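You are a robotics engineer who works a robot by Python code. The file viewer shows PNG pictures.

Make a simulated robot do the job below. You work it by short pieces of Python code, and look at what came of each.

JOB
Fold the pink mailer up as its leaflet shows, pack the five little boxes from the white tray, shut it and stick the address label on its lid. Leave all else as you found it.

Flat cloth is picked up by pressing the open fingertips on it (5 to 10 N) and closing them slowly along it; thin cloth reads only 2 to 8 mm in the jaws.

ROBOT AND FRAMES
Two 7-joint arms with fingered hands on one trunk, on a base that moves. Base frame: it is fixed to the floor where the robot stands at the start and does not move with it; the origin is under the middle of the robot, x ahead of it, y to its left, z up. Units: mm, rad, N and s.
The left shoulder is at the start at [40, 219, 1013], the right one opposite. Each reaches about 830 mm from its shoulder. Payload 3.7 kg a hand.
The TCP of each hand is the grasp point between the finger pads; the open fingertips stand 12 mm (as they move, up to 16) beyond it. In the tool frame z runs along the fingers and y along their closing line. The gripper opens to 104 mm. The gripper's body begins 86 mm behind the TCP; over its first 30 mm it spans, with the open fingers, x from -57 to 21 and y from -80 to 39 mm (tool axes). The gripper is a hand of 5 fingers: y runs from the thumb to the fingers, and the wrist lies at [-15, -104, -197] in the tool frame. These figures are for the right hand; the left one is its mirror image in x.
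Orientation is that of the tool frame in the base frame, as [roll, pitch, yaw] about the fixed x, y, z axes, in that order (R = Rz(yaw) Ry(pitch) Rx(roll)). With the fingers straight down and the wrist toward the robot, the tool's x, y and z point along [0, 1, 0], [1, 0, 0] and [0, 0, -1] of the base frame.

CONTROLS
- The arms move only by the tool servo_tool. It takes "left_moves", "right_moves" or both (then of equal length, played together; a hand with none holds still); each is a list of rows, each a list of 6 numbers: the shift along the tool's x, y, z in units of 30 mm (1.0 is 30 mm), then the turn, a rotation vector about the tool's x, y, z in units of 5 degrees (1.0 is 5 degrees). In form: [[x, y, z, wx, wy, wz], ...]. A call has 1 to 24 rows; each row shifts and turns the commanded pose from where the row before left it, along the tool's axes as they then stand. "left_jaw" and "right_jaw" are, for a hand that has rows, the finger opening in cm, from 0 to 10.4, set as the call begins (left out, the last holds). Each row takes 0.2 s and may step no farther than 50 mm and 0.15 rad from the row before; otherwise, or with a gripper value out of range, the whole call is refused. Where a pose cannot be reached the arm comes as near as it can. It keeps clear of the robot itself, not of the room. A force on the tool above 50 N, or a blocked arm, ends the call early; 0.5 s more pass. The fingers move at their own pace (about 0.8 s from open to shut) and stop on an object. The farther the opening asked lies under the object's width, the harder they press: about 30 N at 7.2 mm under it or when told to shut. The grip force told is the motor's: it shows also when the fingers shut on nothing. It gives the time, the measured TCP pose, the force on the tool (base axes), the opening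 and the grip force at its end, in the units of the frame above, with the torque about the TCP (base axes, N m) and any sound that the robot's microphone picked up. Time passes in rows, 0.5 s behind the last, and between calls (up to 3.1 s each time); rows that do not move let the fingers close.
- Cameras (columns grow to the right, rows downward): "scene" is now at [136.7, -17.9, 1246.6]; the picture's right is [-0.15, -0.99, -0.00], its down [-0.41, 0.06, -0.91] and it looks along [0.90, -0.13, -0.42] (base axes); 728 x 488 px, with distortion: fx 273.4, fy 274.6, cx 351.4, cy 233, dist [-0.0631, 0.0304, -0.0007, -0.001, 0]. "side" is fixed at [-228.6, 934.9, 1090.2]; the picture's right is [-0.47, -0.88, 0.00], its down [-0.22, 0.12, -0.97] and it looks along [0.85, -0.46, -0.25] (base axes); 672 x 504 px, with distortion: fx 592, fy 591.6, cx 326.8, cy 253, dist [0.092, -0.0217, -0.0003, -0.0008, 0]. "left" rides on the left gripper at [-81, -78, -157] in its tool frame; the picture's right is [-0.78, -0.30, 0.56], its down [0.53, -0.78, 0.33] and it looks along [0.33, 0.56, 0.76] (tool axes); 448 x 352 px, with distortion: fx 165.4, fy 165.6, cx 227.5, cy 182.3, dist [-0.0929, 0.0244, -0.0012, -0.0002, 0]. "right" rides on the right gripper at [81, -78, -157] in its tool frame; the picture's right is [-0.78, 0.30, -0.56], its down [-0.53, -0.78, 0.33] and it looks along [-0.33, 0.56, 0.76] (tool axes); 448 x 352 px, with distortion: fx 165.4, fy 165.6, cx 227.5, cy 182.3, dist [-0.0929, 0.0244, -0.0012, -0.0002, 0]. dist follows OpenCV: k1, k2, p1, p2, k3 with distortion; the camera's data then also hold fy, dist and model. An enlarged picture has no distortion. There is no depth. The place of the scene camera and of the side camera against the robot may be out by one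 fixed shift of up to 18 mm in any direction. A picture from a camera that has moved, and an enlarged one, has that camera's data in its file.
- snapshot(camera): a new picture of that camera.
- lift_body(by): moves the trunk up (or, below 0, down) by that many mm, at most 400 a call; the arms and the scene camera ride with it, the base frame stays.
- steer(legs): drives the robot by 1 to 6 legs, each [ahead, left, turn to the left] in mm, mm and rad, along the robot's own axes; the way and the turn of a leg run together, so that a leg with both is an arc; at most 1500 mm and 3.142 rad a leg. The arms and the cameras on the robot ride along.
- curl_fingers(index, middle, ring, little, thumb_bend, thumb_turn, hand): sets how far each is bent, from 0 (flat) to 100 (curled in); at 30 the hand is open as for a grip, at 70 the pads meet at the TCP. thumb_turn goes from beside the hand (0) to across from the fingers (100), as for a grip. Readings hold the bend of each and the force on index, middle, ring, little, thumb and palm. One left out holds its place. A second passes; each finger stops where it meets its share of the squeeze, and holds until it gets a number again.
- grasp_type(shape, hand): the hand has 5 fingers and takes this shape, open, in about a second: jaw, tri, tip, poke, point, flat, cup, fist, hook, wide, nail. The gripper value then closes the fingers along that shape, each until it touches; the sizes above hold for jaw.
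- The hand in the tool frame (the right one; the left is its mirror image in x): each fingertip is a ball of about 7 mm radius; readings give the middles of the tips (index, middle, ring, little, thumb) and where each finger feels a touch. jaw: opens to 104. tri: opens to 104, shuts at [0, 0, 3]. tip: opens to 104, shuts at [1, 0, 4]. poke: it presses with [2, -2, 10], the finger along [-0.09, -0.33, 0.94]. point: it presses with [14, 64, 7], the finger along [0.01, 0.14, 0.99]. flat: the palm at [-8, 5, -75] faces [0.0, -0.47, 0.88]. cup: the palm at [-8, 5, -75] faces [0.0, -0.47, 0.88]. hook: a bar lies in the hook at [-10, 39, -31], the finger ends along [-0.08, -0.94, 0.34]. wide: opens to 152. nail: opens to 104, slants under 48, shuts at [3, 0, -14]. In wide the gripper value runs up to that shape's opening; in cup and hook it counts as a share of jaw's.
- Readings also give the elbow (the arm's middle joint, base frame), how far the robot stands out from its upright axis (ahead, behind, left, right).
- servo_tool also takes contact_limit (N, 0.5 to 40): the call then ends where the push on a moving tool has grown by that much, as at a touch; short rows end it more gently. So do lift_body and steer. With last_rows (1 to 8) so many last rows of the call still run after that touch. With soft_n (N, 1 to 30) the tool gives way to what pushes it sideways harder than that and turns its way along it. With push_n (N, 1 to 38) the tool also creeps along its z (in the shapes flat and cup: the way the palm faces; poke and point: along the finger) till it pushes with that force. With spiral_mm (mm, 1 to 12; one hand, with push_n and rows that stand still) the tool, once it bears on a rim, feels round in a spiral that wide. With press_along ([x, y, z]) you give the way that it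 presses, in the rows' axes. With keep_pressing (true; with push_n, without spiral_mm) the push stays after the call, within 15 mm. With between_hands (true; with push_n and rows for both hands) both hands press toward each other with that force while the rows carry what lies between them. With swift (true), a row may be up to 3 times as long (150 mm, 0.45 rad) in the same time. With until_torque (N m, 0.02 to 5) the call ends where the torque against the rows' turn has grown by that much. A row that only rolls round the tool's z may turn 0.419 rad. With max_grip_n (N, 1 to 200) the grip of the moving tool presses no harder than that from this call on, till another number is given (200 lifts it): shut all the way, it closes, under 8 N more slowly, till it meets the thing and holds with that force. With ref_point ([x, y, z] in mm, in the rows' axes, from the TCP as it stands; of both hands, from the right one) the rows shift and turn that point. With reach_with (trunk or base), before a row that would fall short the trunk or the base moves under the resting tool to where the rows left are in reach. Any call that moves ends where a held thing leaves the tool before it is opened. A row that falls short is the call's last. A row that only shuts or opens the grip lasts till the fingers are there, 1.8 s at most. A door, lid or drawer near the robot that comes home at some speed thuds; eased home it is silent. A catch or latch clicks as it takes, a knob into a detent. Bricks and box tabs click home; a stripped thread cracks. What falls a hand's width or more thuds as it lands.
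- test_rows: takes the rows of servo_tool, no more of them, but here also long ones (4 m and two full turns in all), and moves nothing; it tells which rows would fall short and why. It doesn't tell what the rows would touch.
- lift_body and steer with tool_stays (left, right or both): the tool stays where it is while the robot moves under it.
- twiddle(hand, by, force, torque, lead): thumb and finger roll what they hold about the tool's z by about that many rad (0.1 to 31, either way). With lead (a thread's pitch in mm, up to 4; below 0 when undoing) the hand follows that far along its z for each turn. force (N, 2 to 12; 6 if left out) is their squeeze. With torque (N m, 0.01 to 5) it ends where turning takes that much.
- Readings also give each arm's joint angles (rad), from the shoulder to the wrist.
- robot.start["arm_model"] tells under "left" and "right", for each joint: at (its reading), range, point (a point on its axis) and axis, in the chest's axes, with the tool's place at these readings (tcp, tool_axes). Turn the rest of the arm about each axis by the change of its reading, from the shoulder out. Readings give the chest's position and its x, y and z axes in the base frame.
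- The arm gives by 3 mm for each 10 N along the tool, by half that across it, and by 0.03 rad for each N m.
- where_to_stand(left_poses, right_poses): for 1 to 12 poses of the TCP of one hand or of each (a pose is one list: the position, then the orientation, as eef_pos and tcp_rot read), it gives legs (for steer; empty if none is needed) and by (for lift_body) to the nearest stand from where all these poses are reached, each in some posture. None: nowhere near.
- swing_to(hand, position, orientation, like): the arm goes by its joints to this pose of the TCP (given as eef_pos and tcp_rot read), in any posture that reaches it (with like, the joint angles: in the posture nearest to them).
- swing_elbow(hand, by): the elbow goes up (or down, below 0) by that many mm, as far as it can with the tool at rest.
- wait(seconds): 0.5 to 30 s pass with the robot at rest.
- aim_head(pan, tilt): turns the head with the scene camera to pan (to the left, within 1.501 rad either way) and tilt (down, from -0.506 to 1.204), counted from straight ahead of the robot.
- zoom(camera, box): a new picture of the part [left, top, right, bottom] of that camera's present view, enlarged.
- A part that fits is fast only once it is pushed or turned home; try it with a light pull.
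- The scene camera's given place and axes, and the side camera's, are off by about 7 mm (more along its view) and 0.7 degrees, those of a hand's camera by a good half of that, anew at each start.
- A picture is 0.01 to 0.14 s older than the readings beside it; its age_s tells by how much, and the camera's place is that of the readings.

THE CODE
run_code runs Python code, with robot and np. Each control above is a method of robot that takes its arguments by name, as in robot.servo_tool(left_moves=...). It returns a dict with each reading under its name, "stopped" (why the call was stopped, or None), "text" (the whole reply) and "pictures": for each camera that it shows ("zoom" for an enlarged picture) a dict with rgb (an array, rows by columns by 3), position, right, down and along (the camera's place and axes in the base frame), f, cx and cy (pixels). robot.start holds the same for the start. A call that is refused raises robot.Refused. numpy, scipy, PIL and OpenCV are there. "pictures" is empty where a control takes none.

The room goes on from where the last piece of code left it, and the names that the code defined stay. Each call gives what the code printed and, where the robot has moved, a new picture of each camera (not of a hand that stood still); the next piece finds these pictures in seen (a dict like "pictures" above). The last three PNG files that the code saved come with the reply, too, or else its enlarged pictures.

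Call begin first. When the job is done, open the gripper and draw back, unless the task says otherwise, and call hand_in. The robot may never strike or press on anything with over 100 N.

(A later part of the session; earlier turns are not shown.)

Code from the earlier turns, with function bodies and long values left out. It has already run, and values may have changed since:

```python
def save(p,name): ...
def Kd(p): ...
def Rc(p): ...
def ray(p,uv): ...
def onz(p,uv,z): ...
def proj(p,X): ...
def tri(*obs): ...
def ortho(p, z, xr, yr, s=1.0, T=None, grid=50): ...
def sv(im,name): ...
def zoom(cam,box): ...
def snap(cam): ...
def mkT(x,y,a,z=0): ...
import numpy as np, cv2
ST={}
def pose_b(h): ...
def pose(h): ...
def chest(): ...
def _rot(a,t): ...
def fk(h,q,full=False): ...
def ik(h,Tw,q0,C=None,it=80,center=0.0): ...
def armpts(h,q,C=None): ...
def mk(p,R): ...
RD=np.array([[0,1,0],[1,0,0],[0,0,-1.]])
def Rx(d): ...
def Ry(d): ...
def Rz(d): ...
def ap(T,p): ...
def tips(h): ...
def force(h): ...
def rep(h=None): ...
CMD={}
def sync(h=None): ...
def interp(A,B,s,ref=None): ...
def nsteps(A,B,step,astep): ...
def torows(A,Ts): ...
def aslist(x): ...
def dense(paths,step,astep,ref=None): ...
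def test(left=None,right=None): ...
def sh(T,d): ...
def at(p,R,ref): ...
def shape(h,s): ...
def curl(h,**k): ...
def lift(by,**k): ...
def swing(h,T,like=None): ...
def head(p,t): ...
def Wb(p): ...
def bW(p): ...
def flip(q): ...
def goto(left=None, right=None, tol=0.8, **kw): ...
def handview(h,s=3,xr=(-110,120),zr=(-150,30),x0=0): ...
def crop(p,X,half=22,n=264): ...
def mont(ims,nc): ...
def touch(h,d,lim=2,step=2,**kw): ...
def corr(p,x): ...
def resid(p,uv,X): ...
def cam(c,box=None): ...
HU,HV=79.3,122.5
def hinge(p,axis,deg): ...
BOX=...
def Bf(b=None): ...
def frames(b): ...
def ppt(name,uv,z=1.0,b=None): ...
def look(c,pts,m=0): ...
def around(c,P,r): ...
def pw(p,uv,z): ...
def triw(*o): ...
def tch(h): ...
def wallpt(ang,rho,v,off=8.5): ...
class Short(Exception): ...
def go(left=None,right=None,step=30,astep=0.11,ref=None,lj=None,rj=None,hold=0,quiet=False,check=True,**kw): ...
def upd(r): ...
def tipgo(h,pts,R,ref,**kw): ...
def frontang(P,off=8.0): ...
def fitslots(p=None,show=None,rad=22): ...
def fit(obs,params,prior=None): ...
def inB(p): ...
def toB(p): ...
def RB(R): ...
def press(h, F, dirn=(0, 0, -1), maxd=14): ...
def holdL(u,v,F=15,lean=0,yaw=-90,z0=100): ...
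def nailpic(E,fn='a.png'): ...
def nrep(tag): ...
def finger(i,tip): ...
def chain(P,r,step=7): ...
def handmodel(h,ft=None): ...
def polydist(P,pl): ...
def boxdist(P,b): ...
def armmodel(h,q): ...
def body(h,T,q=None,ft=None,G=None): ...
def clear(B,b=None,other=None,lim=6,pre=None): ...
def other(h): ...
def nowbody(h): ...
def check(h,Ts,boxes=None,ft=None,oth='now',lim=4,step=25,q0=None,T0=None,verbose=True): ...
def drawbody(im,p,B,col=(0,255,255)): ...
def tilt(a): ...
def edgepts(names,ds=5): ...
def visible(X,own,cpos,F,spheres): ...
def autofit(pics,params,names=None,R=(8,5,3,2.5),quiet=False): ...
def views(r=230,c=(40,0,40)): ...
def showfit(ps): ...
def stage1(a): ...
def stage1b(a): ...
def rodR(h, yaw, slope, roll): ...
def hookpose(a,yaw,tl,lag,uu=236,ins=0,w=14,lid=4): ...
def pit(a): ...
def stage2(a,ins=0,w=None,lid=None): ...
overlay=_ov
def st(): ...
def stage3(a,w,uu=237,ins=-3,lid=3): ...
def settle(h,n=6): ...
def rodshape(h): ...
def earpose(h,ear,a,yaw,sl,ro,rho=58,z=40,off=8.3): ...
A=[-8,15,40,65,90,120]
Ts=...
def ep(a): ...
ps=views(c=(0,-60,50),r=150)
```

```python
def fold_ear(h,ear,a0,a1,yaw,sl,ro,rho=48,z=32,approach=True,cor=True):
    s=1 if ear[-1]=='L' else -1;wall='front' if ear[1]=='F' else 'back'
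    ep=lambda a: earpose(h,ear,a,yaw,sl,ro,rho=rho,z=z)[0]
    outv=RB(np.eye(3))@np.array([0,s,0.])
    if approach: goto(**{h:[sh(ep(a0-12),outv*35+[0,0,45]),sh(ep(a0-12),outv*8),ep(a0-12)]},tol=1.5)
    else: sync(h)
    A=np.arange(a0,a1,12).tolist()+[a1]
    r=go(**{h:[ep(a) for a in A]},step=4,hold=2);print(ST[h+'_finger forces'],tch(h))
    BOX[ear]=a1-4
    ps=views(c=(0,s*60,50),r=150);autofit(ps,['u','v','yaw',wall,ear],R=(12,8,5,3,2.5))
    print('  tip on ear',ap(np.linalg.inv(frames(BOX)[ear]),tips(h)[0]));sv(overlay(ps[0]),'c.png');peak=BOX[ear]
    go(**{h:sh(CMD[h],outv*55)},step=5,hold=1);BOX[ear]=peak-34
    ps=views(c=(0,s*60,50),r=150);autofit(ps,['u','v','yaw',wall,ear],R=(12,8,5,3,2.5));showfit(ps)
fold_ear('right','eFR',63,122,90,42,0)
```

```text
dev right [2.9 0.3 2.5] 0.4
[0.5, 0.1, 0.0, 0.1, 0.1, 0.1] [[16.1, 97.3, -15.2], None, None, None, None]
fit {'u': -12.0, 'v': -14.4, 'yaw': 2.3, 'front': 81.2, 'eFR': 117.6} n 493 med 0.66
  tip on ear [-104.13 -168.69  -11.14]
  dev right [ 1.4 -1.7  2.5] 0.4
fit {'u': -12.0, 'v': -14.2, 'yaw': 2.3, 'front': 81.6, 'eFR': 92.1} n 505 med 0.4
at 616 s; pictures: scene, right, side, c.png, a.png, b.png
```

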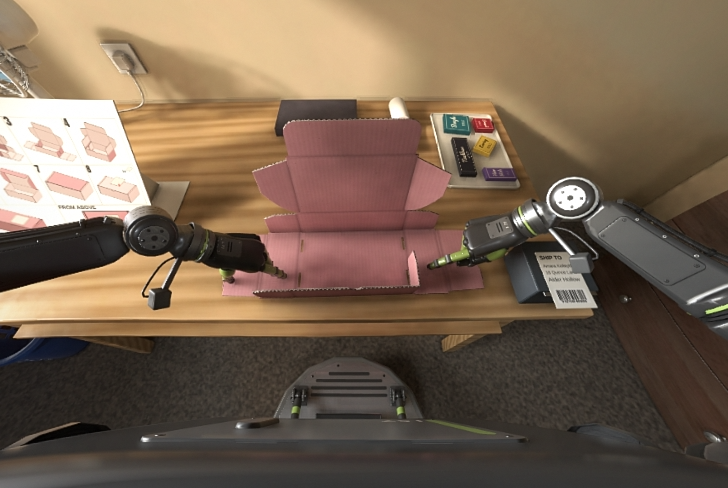

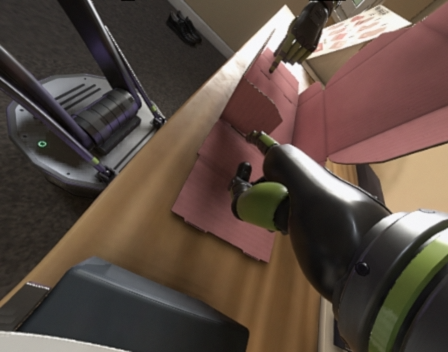

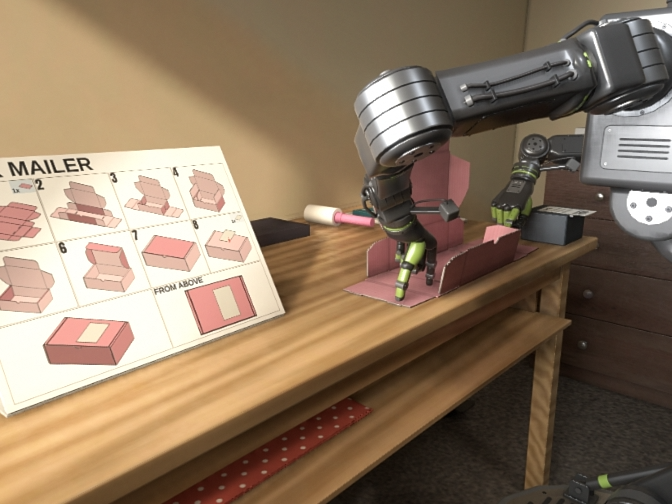

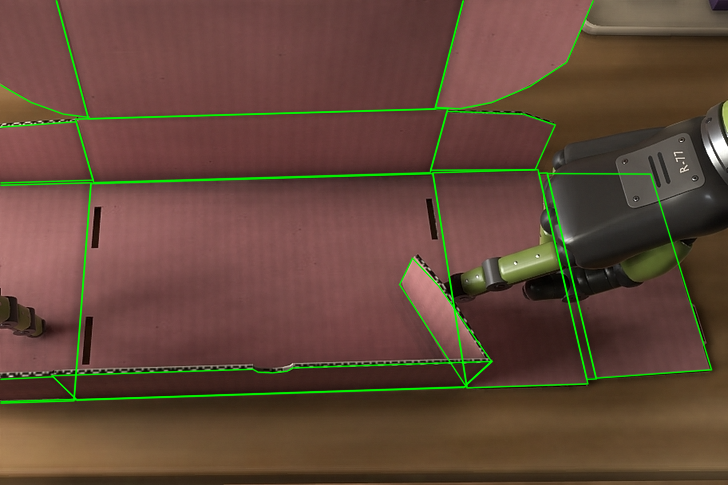

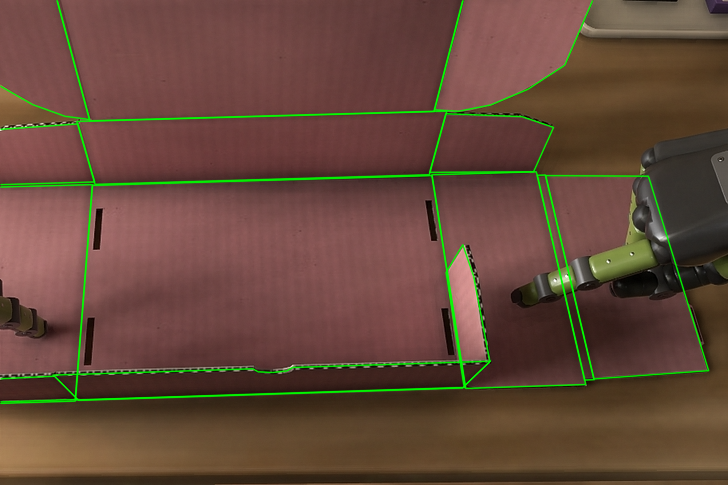

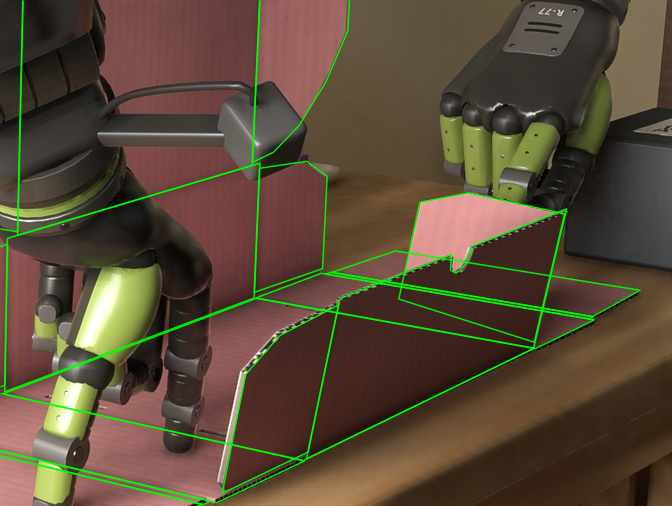

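```python
print(ST['right_fingertips'][0]);curl('right',index=0);settle('right');print(ST['right_fingertips'][0])
ep=lambda a: earpose('right','eBR',a,90,36,0,rho=48,z=32)[0]
A=[-12,15,40,65,90,118]
sync('right');Ts=[sh(pose('right'),[0,-60,40]),sh(ep(-12),[0,-70,30]),sh(ep(-12),[0,-35,45])]+[ep(a) for a in A]
_=check('right',Ts,[dict(BOX)]*3+[dict(BOX,eBR=max(a,0)) for a in A],lim=6)
```

```text
[12.6, 96.1, -25.5]
[12.6, 96.1, -25.5]
0 q [ 0.48  1.23 -0.62  1.76  1.85 -1.33 -1.33] margin 0.67  {}
1 q [ 0.89  0.77 -0.72  0.94  1.72 -1.59 -1.64] margin 0.41  {}
2 q [ 0.87  0.76 -0.72  1.08  1.72 -1.56 -1.51] margin 0.43  {}
3 q [ 0.82  0.69 -0.75  1.06  1.68 -1.46 -1.52] margin 0.48  {}
4 q [ 0.75  0.76 -0.73  1.19  1.7  -1.44 -1.48] margin 0.56  {'index/eBR': 0.1}
5 q [ 0.68  0.81 -0.71  1.31  1.71 -1.41 -1.43] margin 0.6  {'index/eBR': 0.1}
6 q [ 0.64  0.84 -0.71  1.42  1.71 -1.37 -1.37] margin 0.64  {'index/eBR': 0.1}
7 q [ 0.61  0.84 -0.72  1.49  1.69 -1.33 -1.31] margin 0.67  {'index/eBR': 0.1}
8 q [ 0.62  0.81 -0.74  1.52  1.66 -1.31 -1.25] margin 0.7  {'index/eBR': 0.1}
at 620 s; pictures: scene, side
```

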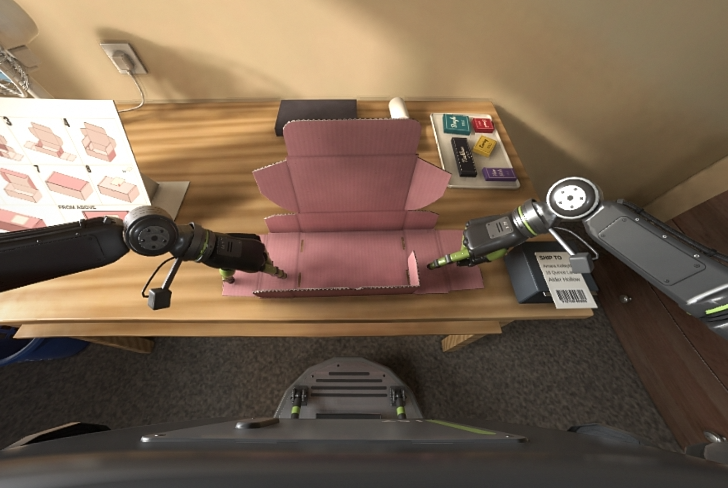

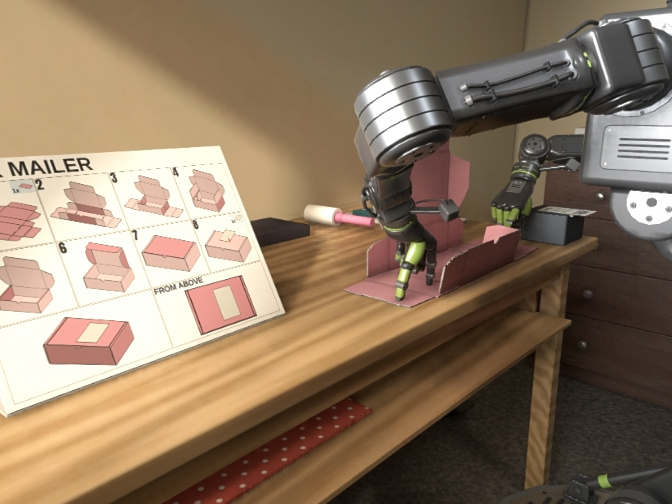

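```python
goto(right=Ts[:2],tol=3)
goto(right=Ts[2:4],tol=1.5)
p=around('scene',tips('right')[0],60);im=overlay(p);drawbody(im,p,{'t':np.r_[tips('right')[0],7][None]});sv(im,'a.png')
p=around('side',tips('right')[0],60);im=overlay(p);drawbody(im,p,{'t':np.r_[tips('right')[0],7][None]});sv(im,'b.png')
print(ST['right_fingertips'][0],ST['right_bend'])
```

```text
[11.7, 95.6, -24.3] [0.0, 100.0, 100.0, 100.0, 100.0, 93.0]
at 629 s; pictures: scene, right, side, a.png, b.png
```

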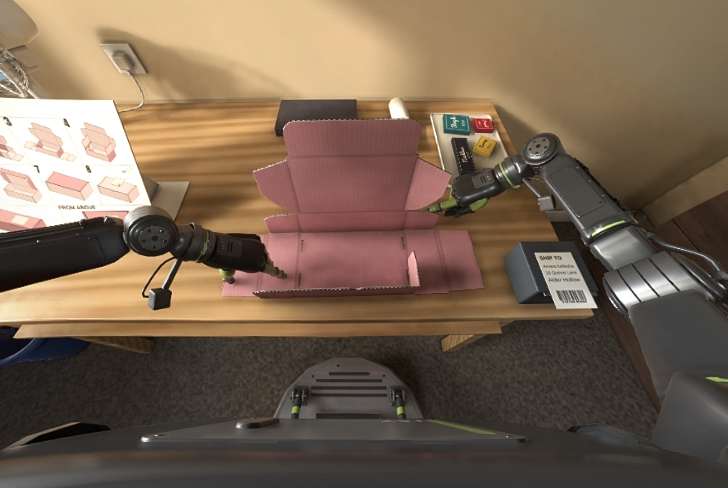

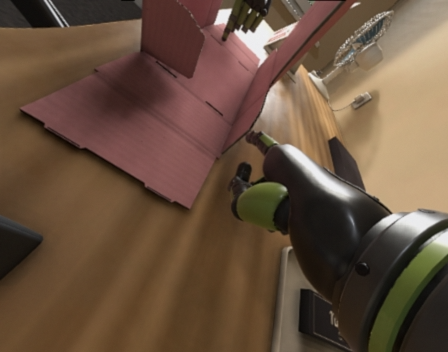

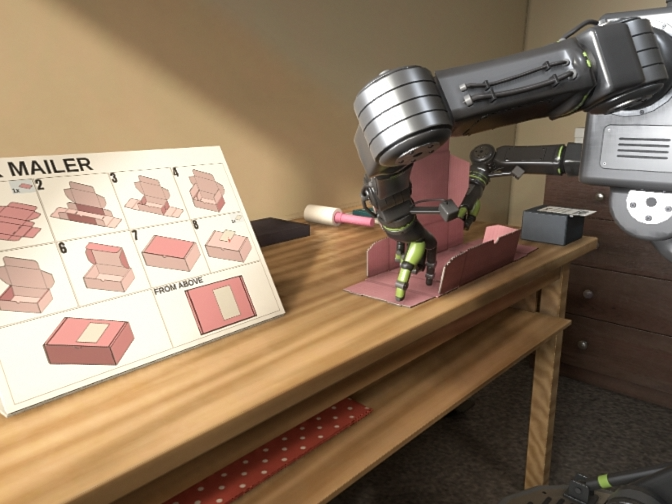

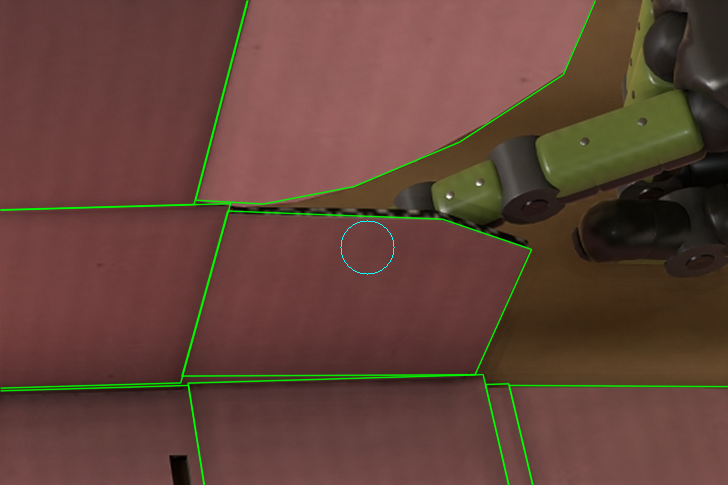

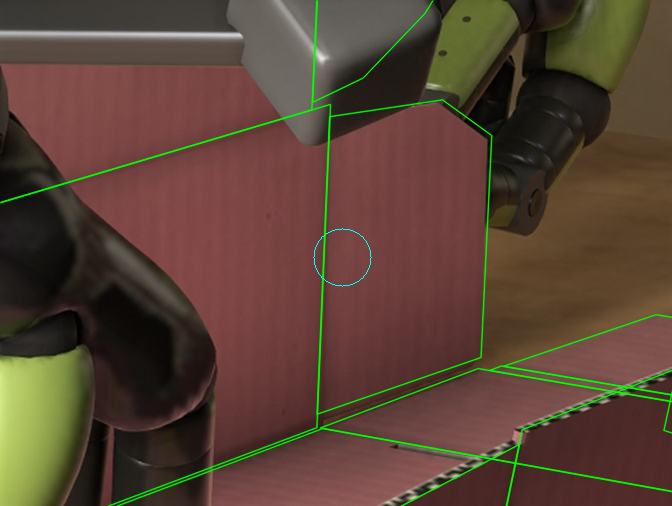

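```python
fold_ear('right','eBR',0,118,90,36,0,approach=False)
```

```text
dev right [ 2.7 -6.  -0.3] 1.0
[18.1, 0.0, 0.0, 0.0, 0.1, 0.0] [[9.6, 101.0, -22.1], None, None, None, None]
fit {'u': -28.1, 'v': 5.1, 'yaw': -1.9, 'back': 85.3, 'eBR': 99.3} n 381 med 0.91
  tip on ear [ 111.62 -134.92   -8.24]
fit {'u': -38.3, 'v': 4.1, 'yaw': -4.5, 'back': 71.6, 'eBR': 96.8} n 427 med 0.65
at 647 s; pictures: scene, right, side, c.png, a.png, b.png
```

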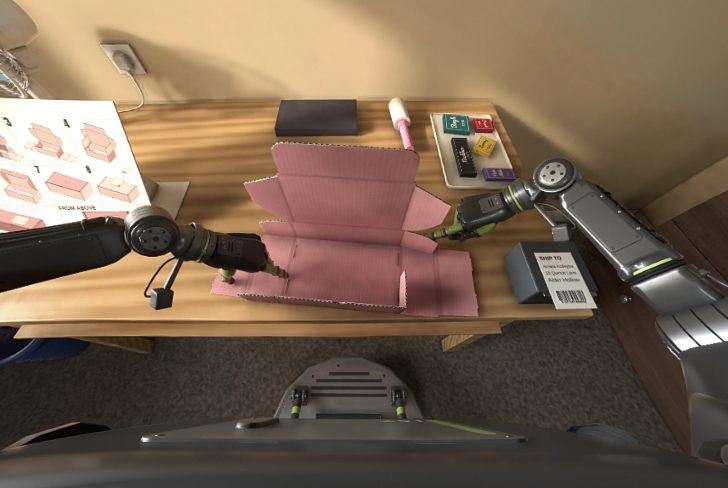

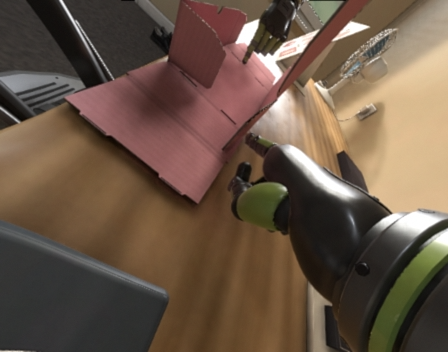

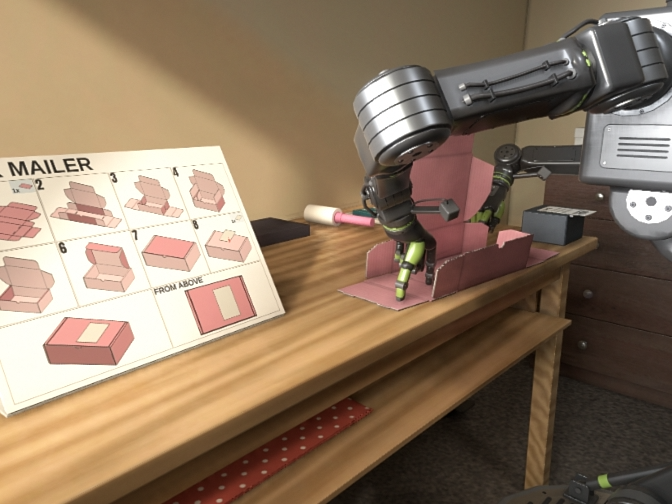

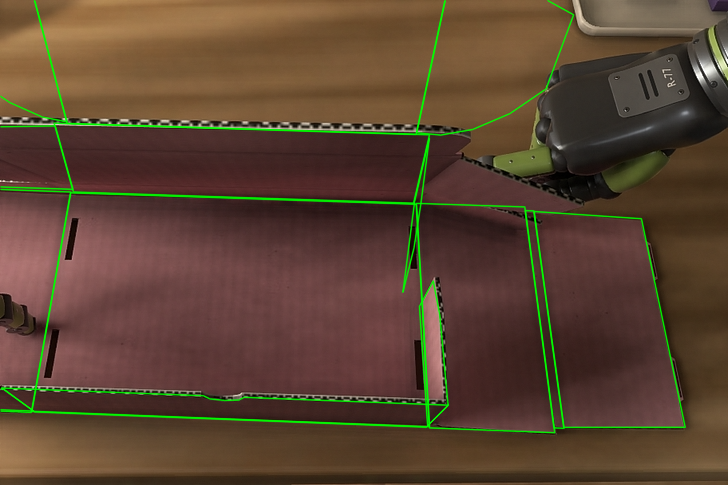

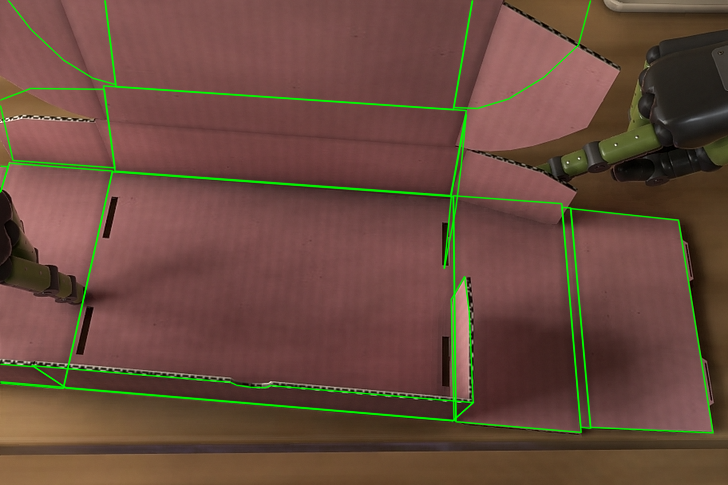

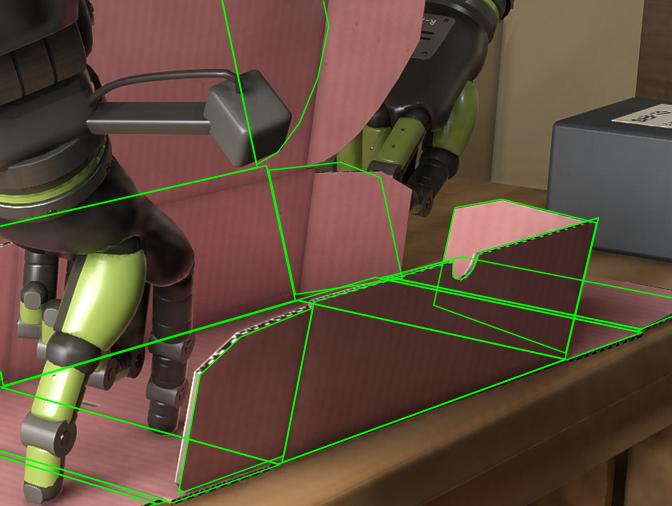

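```python
sync('right');go(right=sh(CMD['right'],[25,-30,30]),step=8,hold=1);rep()
BOX.update(back=95,eBR=18)
ps=views(c=(0,0,90),r=240);autofit(ps,['u','v','yaw','front','back','lid','eBR','eFR','wR'],R=(16,12,8,5,3,2.5));showfit(ps)
```

```text
t 651.1 stopped: None
  left pos [-54.3 189.   11.1] F [ 1.2 -3.5 19. ] w 87.3 ff [8.2, 0.1, 0.0, 0.0, 10.9, 0.0] q [ 1.15  1.2  -1.7   2.07  1.6  -0.64 -0.78]
  right pos [  68.2 -296.2   32.7] F [-0.5  0.3  0.4] w 45.5 ff [0.0, 0.0, 0.0, 0.0, 0.1, 0.0] q [ 0.71  0.87 -0.68  1.32  1.76 -1.48 -1.44]
fit {'u': -37.9, 'v': 3.9, 'yaw': -4.6, 'front': 81.7, 'back': 95.7, 'lid': -1.4, 'eBR': 13.8, 'eFR': 92.5, 'wR': 18.0} n 821 med 0.58
at 652 s; pictures: scene, right, side, a.png, b.png
```

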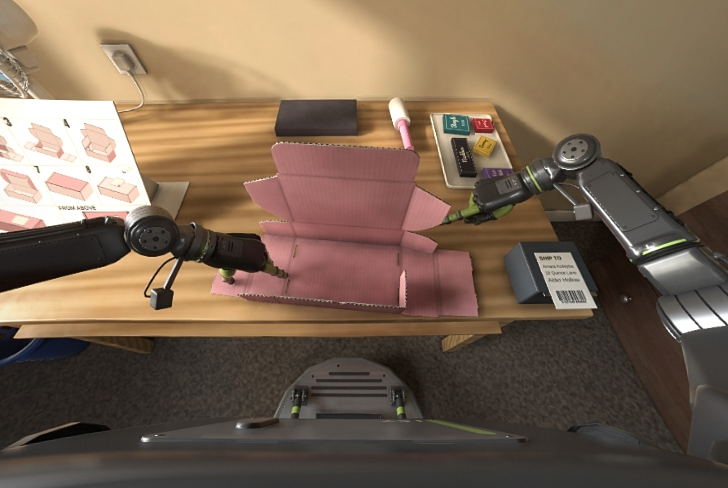

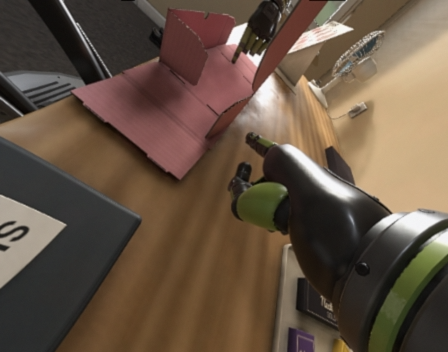

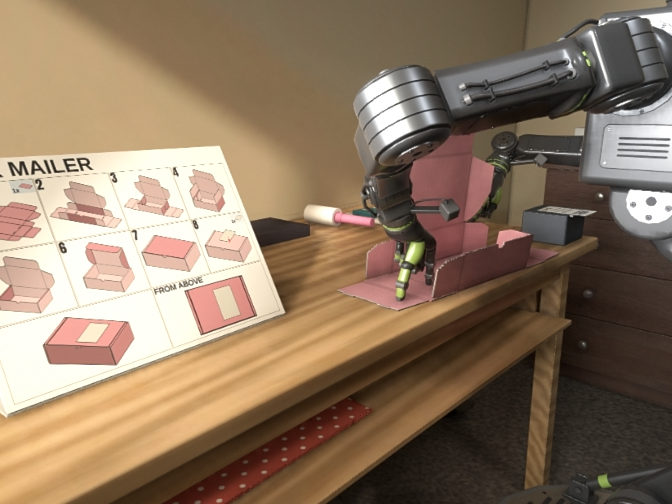

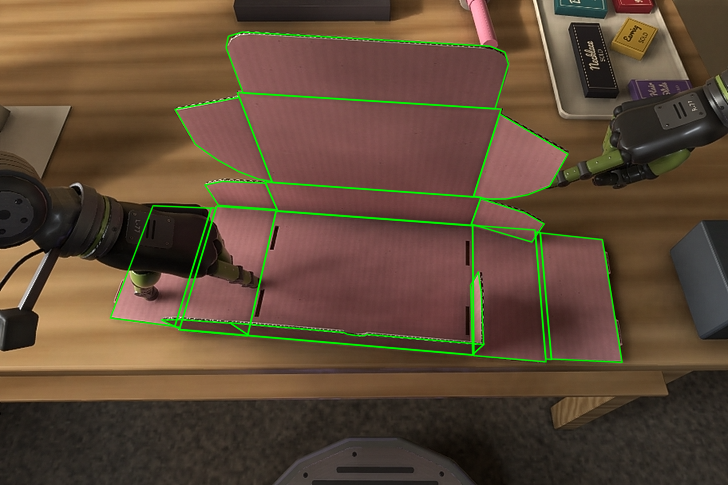

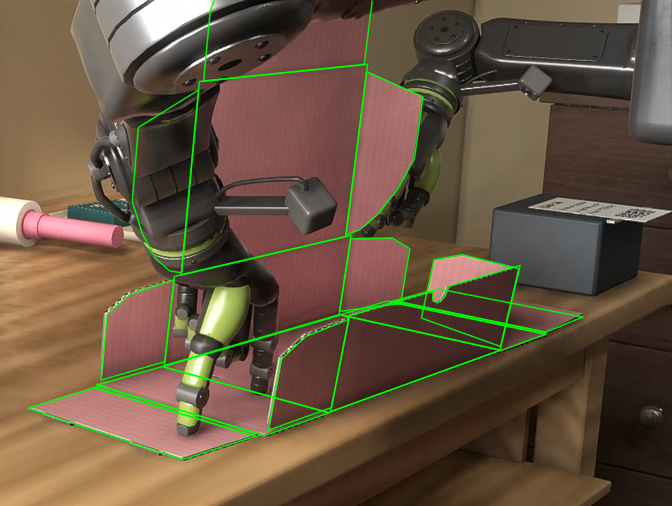

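```python
def lidpush(a,z=125,v=-60):
    b=dict(BOX,back=a);return at(ppt('lid',(HU+z,v),9.5,b),rodR('right',62,25,0),ST['right_fingertips'][0]),b
Ts=[sh(pose('right'),[-40,0,90]),sh(lidpush(100)[0],[-70,-90,30]),lidpush(102)[0],lidpush(95)[0],lidpush(78)[0]]
_=check('right',Ts,[dict(BOX)]*4+[lidpush(78)[1]],lim=8)
```

```text
0 q [ 0.71  1.05 -0.59  1.61  1.88 -1.53 -1.23] margin 0.48  {}
1 q [ 0.    1.79 -0.64  2.4   2.21 -0.13 -1.07] margin 0.11  {'index/wR': 2.5}
2 q [-1.07  2.33  0.3   2.27  2.26  0.36 -0.76] margin 0.08  {'ring/wR': 1.1, 'little/wR': -8.9, 'palm/wR': -12.1}
3 q [-1.07  2.32  0.34  2.23  2.24  0.31 -0.73] margin 0.08  {'index/lid': -1.2, 'middle/wR': 2.3, 'ring/wR': -8.7, 'little/wR': 0.1, 'palm/wR': -13.8}
4 q [-1.12  2.32  0.44  2.1   2.06  0.21 -0.52] margin 0.03  {'index/lid': -0.5, 'middle/wR': 4.1, 'ring/wR': -8.8, 'little/wR': -3.5, 'palm/wR': -12.7}
at 652 s; pictures: none, as the robot has not moved
```

```python
sync();Tr=sh(pose('right'),[-30,-10,100]);Tl=[sh(pose('left'),[0,0,30]),sh(pose('left'),[-10,30,110])]
check('right',Tr);check('left',Tl)
go(left=Tl,lj=104,quiet=True);go(right=Tr,quiet=True)
r=upd(robot.steer(legs=[[-50,0,0]]));sync();rep()
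ps=views(c=(0,0,90),r=240);autofit(ps,['u','v','yaw','front','back','lid','eBR','eFR','wR','oL','oR'],R=(8,5,3,2.5));showfit(ps)
```

```text
0 q [ 0.76  1.03 -0.6   1.55  1.88 -1.57 -1.25] margin 0.43  {}
0 q [ 1.21  1.23 -1.67  2.12  1.63 -0.7  -0.76] margin 0.4  {}
1 q [ 1.35  1.39 -1.56  2.21  1.83 -0.9  -0.81] margin 0.3  {}
t 658.4 stopped: None
  left pos [-118.2  222.3  113. ] F [-0.6  1.3 -0.3] w 103.6 ff [0.0, 0.1, 0.0, 0.0, 0.1, 0.0] q [ 1.3   1.41 -1.53  2.22  1.82 -0.89 -0.82]
  right pos [  -7.8 -307.2  134.3] F [-0.2  0.3  0. ] w 46.3 ff [0.0, 0.0, 0.1, 0.0, 0.1, 0.1] q [ 0.78  1.03 -0.61  1.54  1.88 -1.58 -1.25]
fit {'u': -38.3, 'v': 4.8, 'yaw': -4.8, 'front': 82.2, 'back': 95.1, 'lid': -0.8, 'eBR': 13.4, 'eFR': 92.0, 'wR': 17.8, 'oL': 0.4, 'oR': 1.5} n 857 med 0.45
at 658 s; pictures: scene, right, left, side, a.png, b.png
```

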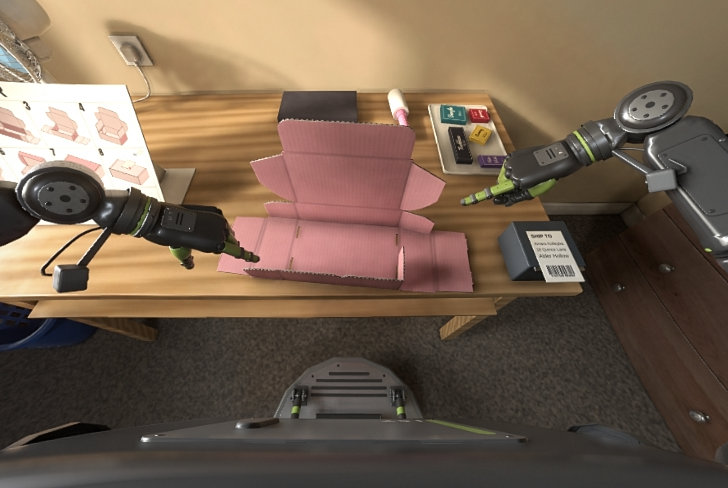

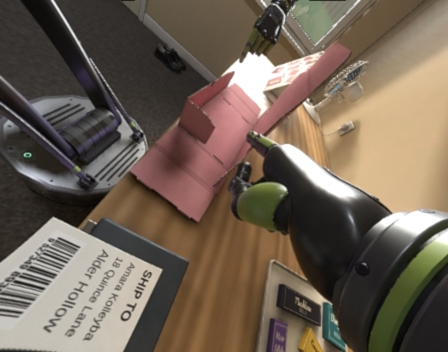

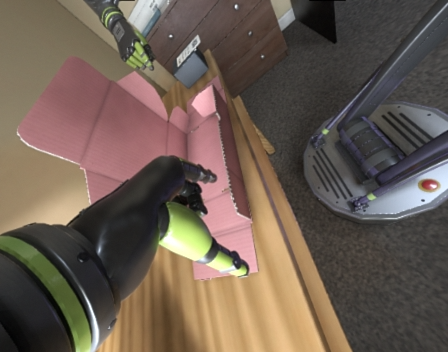

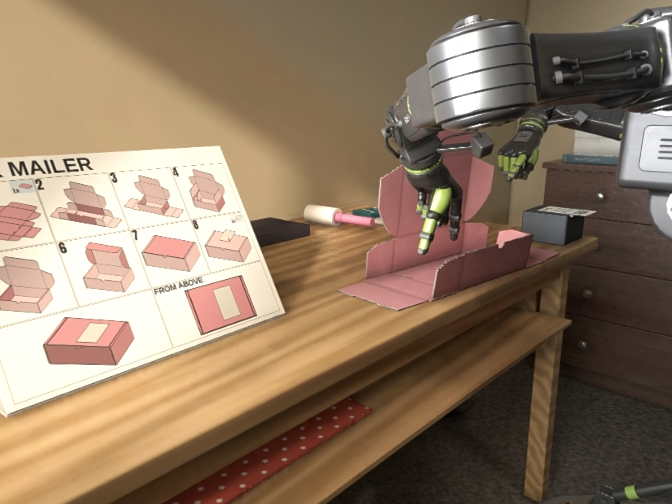

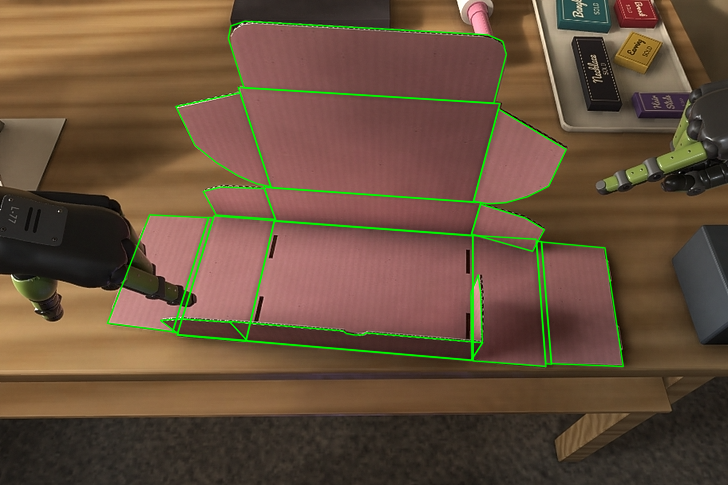

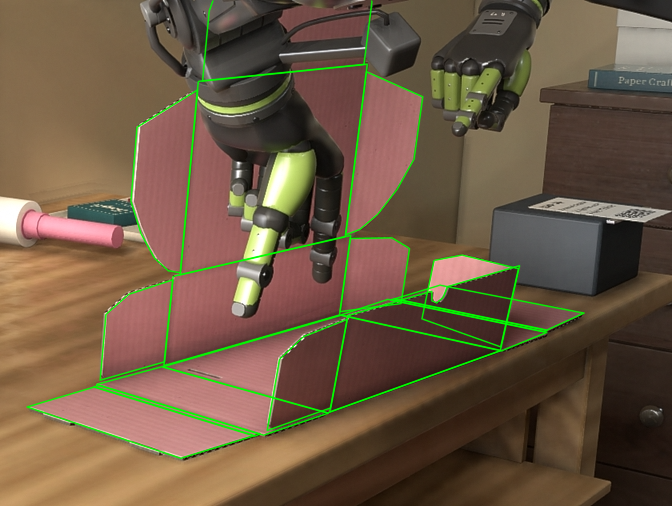

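```python
IDX=np.array(ST['right_fingertips'][0])
for yaw,sl,ro in[(50,50,0),(45,55,0),(55,55,-15),(40,45,0)]:
    R=rodR('right',yaw,sl,ro);T1=at(inB([64,-18,28]),R,IDX)
    print(yaw,sl,ro)
    Ts=[sh(T1,[-35,-40,100]),sh(T1,[-15,0,40]),T1]
    check('right',Ts,lim=8)
```

```text
50 50 0
0 q [ 0.81  0.84 -0.87  2.26  1.06 -1.48  0.37] margin 0.26  {'index/wR': 4.1, 'middle/wR': 2.5, 'ring/wR': -2.1, 'palm/wR': -6.7, 'little/wR': -3.0}
1 q [ 0.75  0.7  -0.99  2.11  0.87 -1.4   0.36] margin 0.3  {}
2 q [ 0.7   0.68 -1.02  1.99  0.82 -1.29  0.29] margin 0.46  {'little/lid': -0.1, 'palm/lid': -0.1, 'little/wR': 2.5, 'palm/wR': 0.1, 'index/back': 4.2, 'ring/lid': 7.6}
45 55 0
0 q [ 0.89  0.78 -0.92  2.25  1.07 -1.62  0.51] margin 0.26  {'index/wR': 3.5, 'middle/wR': 3.8, 'ring/wR': -0.5, 'palm/wR': -3.2, 'little/wR': -2.2}
1 q [ 0.83  0.64 -1.04  2.1   0.88 -1.53  0.5 ] margin 0.31  {}
2 q [ 0.78  0.63 -1.07  1.99  0.82 -1.42  0.43] margin 0.47  {'index/back': 3.3, 'little/lid': 2.4, 'palm/lid': 2.8, 'little/wR': 7.7, 'palm/wR': 4.7}
55 55 -15
0 q [ 0.93  0.78 -0.91  2.16  1.11 -1.58  0.02] margin 0.35  {'index/wR': 5.4, 'middle/wR': -0.2, 'palm/wR': -5.9, 'ring/wR': -6.1, 'little/wR': -5.7}
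1 q [ 0.86  0.65 -1.02  2.02  0.94 -1.48  0.01] margin 0.4  {'little/lid': -6.8, 'palm/lid': -8.5, 'little/wR': -1.4, 'palm/wR': -4.9, 'ring/lid': 4.7}
2 q [ 0.82  0.63 -1.05  1.91  0.88 -1.38 -0.05] margin 0.55  {'ring/lid': -7.2, 'little/lid': -8.3, 'palm/lid': -13.8, 'little/wR': -6.6, 'palm/wR': -2.9, 'wrist/wR': 1.3, 'index/back': 5.3, 'ring/back': -0.8, 'little/back': -8.3, 'middle/lid': 6.3, 'ring/wR': 7.5, 'little/eBR': -0.2}
40 45 0
0 q [ 0.71  0.84 -0.87  2.38  0.84 -1.47  0.6 ] margin 0.14  {'index/wR': 3.6, 'ring/wR': 4.8, 'palm/wR': 5.0, 'little/wR': 4.1}
1 q [ 0.65  0.69 -0.99  2.21  0.64 -1.39  0.59] margin 0.19  {}
2 q [ 0.6   0.67 -1.03  2.09  0.59 -1.27  0.54] margin 0.36  {'middle/eFR': 7.0, 'ring/eFR': 3.7, 'index/back': 5.6}
at 658 s; pictures: none, as the robot has not moved
```

```python
def safe(h,Ts,boxes=None,allow=(),lim=3,**kw):
    q,res=check(h,Ts,boxes,lim=lim,verbose=False,**kw);bad={}
    for i,w in enumerate(res):
        for k,v in w.items():
            if not any(a==k[0] or a==k[0]+'/'+k[1] for a in allow): bad[(i,)+k]=v
    if bad: raise RuntimeError('too close: %s'%bad)
R=rodR('right',40,48,0);T1=at(inB([64,-18,28]),R,IDX)
Ts=[sh(pose('right'),[-55,0,0]),at(inB([-10,-50,125]),R,IDX),sh(T1,[-25,0,45]),T1]
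safe('right',Ts)
goto(right=Ts,tol=2)
r=go(right=sh(CMD['right'],[55,-8,0]),step=4,hold=1,contact_limit=4);rep('right')
BOX.update(u=BOX['u']+48,v=BOX['v']-7,yaw=-2)
ps=views(c=(0,0,90),r=240);autofit(ps,['u','v','yaw','back'],R=(20,16,12,8,5,3,2.5));showfit(ps)
```

```text
dev right [3.4 2.4 4.5] 0.1
t 666.9 stopped: None
  right pos [  8.2 -91.5  18.6] F [ 0.1  1.1 -0.6] w 47.8 ff [0.3, 0.0, 0.1, 0.0, 0.0, 0.1] q [ 0.72  0.6  -0.98  1.88  0.73 -1.3   0.4 ]
fit {'u': 12.7, 'v': 0.3, 'yaw': 0.8, 'back': 88.2} n 679 med 0.49
at 667 s; pictures: scene, right, side, a.png, b.png
```

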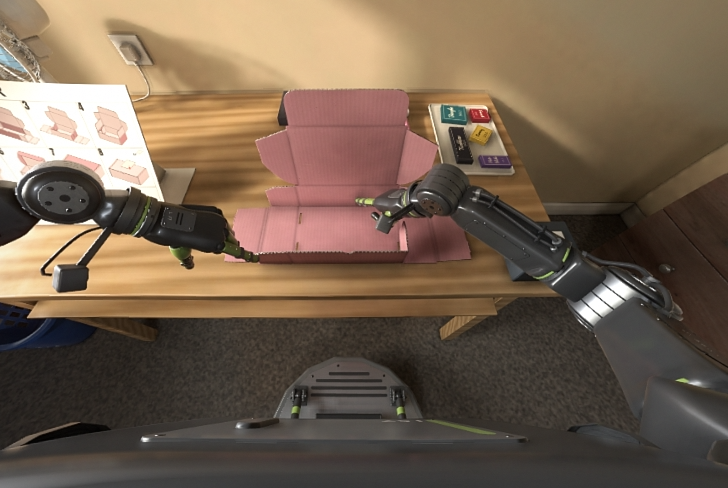

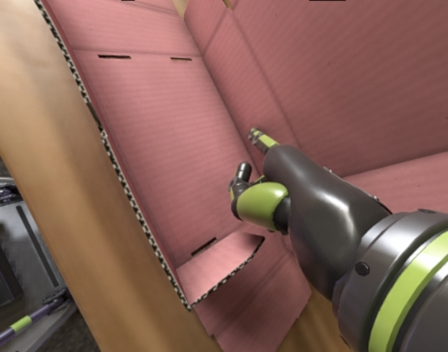

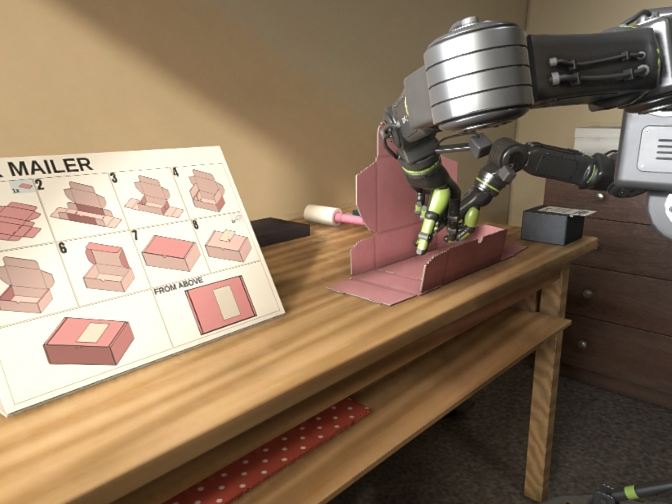

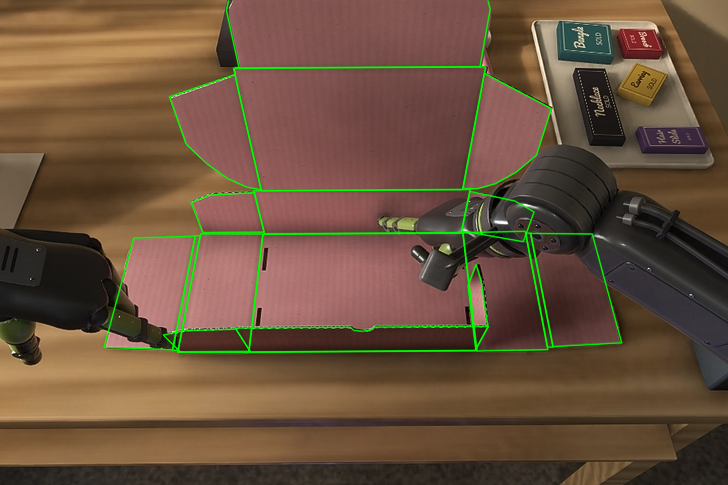

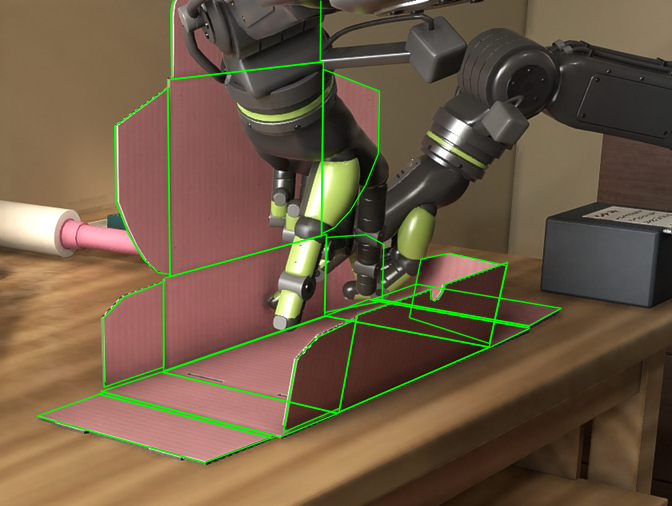

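```python
sync('right');Ts=[sh(pose('right'),[-25,0,45]),at(inB([-10,-60,130]),R,IDX),at(inB([-20,-215,150]),rodR('right',85,36,0),IDX)]
safe('right',Ts,allow=['index/back']);go(right=Ts,step=15,quiet=True)
ps=views(c=(0,0,90),r=240);autofit(ps,['u','v','yaw','back','front','eBR','eFR','lid'],R=(8,5,3,2.5))
for u,lean in[(20,0),(25,0),(20,5),(25,5),(30,5),(25,10)]:
    T=mk(inB([u,30,11]),RB(Ry(lean)@Rz(-90)@RD));q=ik('left',T,ST['left_joint angles'])[0]
    print(u,lean,q.round(2),{k[0]+'/'+k[1]:v for k,v in clear(body('left',T,q),dict(BOX,back=85,lid=0),lim=12).items() if k[1] not in('base','table')})
```

```text
fit {'u': 12.7, 'v': 0.4, 'yaw': 0.8, 'back': 88.3, 'front': 82.2, 'eBR': 13.6, 'eFR': 91.7, 'lid': -0.8} n 785 med 0.47
20 0 [ 1.21  0.51 -1.57  1.42  1.76 -0.86 -0.84] {}
25 0 [ 1.21  0.5  -1.56  1.39  1.77 -0.87 -0.86] {'little/back': 11.5, 'little/lid': 11.5, 'palm/lid': 7.2, 'wrist/lid': 10.8, 'wrist/wL': 7.1, 'fore/wL': 11.1}
20 5 [ 1.21  0.47 -1.55  1.32  1.85 -0.94 -0.89] {'little/back': 10.0, 'palm/back': 7.9, 'little/lid': 8.8, 'palm/lid': 4.8, 'wrist/lid': -0.6, 'fore/lid': 3.6, 'wrist/tuck': 8.4, 'wrist/wL': -5.1, 'fore/wL': -1.2}
25 5 [ 1.21  0.46 -1.55  1.29  1.86 -0.95 -0.91] {'little/back': 5.2, 'palm/back': 4.1, 'little/lid': 3.8, 'palm/lid': -0.2, 'wrist/lid': -5.1, 'fore/lid': -0.9, 'wrist/tuck': 4.4, 'fore/tuck': 8.5, 'wrist/wL': -10.1, 'fore/wL': -6.2}
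30 5 [ 1.21  0.45 -1.55  1.27  1.87 -0.96 -0.93] {'little/back': 0.4, 'palm/back': 1.0, 'little/lid': -1.2, 'palm/lid': -5.2, 'wrist/lid': -9.4, 'fore/lid': -5.3, 'wrist/tuck': 0.6, 'fore/tuck': 4.7, 'wrist/wL': -15.1, 'fore/wL': -11.2}
25 10 [ 1.21  0.41 -1.54  1.19  1.94 -1.04 -0.95] {'little/back': -1.4, 'palm/back': -3.7, 'little/lid': -3.5, 'palm/lid': -7.2, 'wrist/lid': -19.3, 'fore/lid': -15.1, 'wrist/tuck': -5.4, 'fore/tuck': -1.3, 'wrist/wL': -27.2, 'fore/wL': -23.3}
at 672 s; pictures: scene, right, side, 753_zoom.png, 755_zoom.png
```

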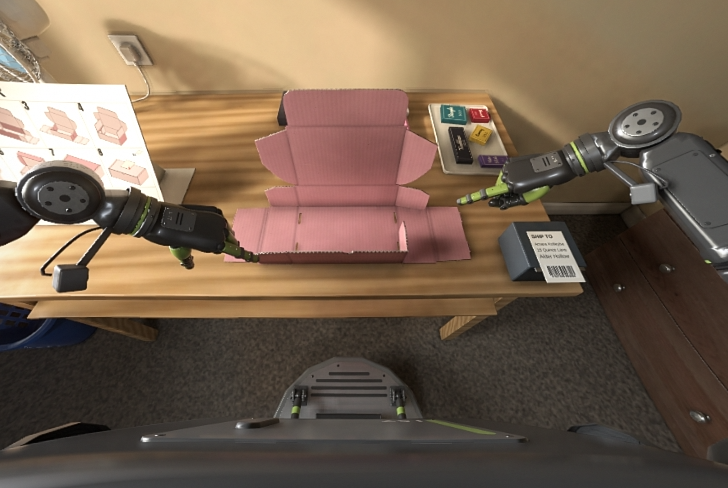

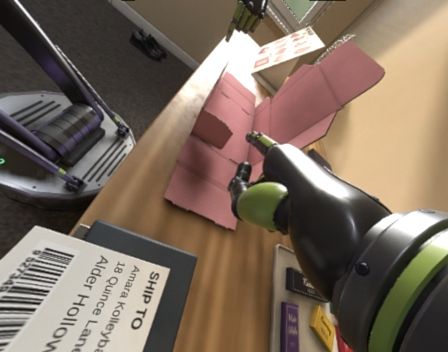

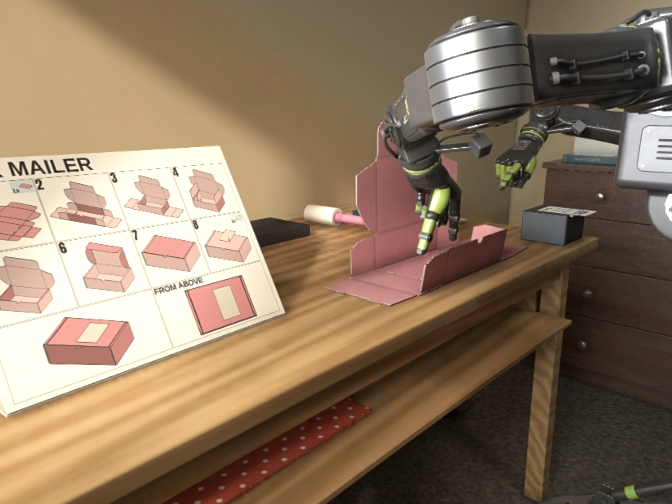

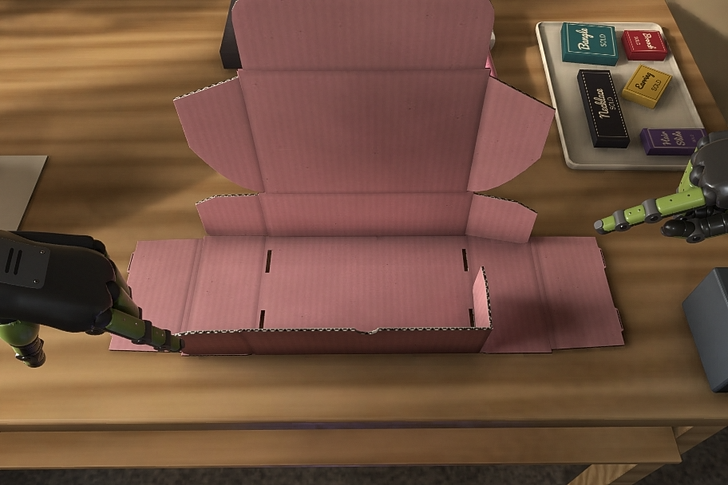

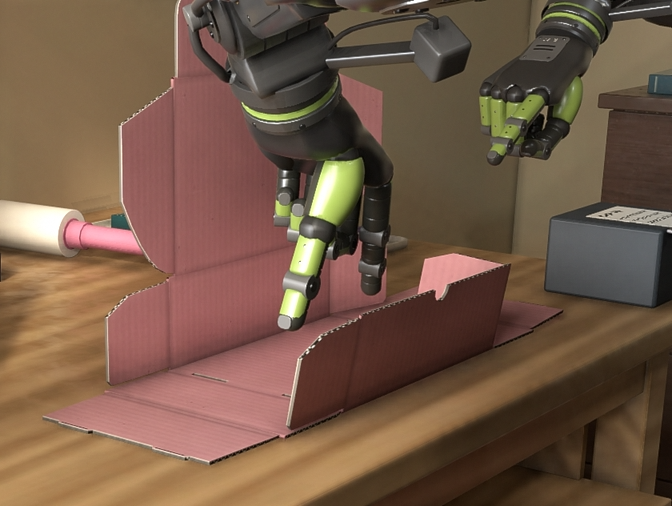

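```python
TIPC=np.array([0,0,3.])
def holdpose(h,u,v,lean,z,yaw=90):
    s=-1 if h=='left' else 1
    return at(inB([u,v,z]),RB(Ry(lean)@Rz(s*yaw)@RD),TIPC)
def hold(h,u,v,lean,F=15,via=(),yaw=90,z0=125):
    Ts=list(via)+[holdpose(h,u,v,lean,z0,yaw),holdpose(h,u,v,lean,17,yaw)]
    safe(h,Ts)
    goto(**{h:Ts,h[0]+'j':104},tol=1.5)
    touch(h,[0,0,-14],lim=2,step=1);sync(h);press(h,F)
hold('left',31,30,-7,via=[sh(pose('left'),[40,0,25])])
T=CMD['left'];P=ap(T,TIPC)
go(left=at(P,RB(Ry(7))@RB(np.eye(3)).T@T[:3,:3],TIPC),step=2,astep=0.015,ref=TIPC,hold=2);rep('left')
ps=views(c=(0,0,90),r=240);autofit(ps,['u','v','yaw','back','lid','eBR'],R=(8,5,3,2.5));showfit(ps)
```

```text
press left 8.1 mm [-1.8 -1.2 14.2] [8.7, 0.0, 0.0, 0.0, 5.9, 0.1] 86.9
  dev left [ 0.9 -2.6  8. ] 1.1
t 687.8 stopped: None
  left pos [43.3 29.4 11.6] F [ 0.2 -2.  14.1] w 86.0 ff [8.9, 0.1, 0.0, 0.1, 5.1, 0.2] q [ 1.18  0.49 -1.52  1.37  1.76 -0.89 -0.89]
fit {'u': 12.9, 'v': 0.3, 'yaw': 0.8, 'back': 85.1, 'lid': -0.3, 'eBR': 13.4} n 748 med 0.46
at 689 s; pictures: scene, left, side, a.png, b.png
```

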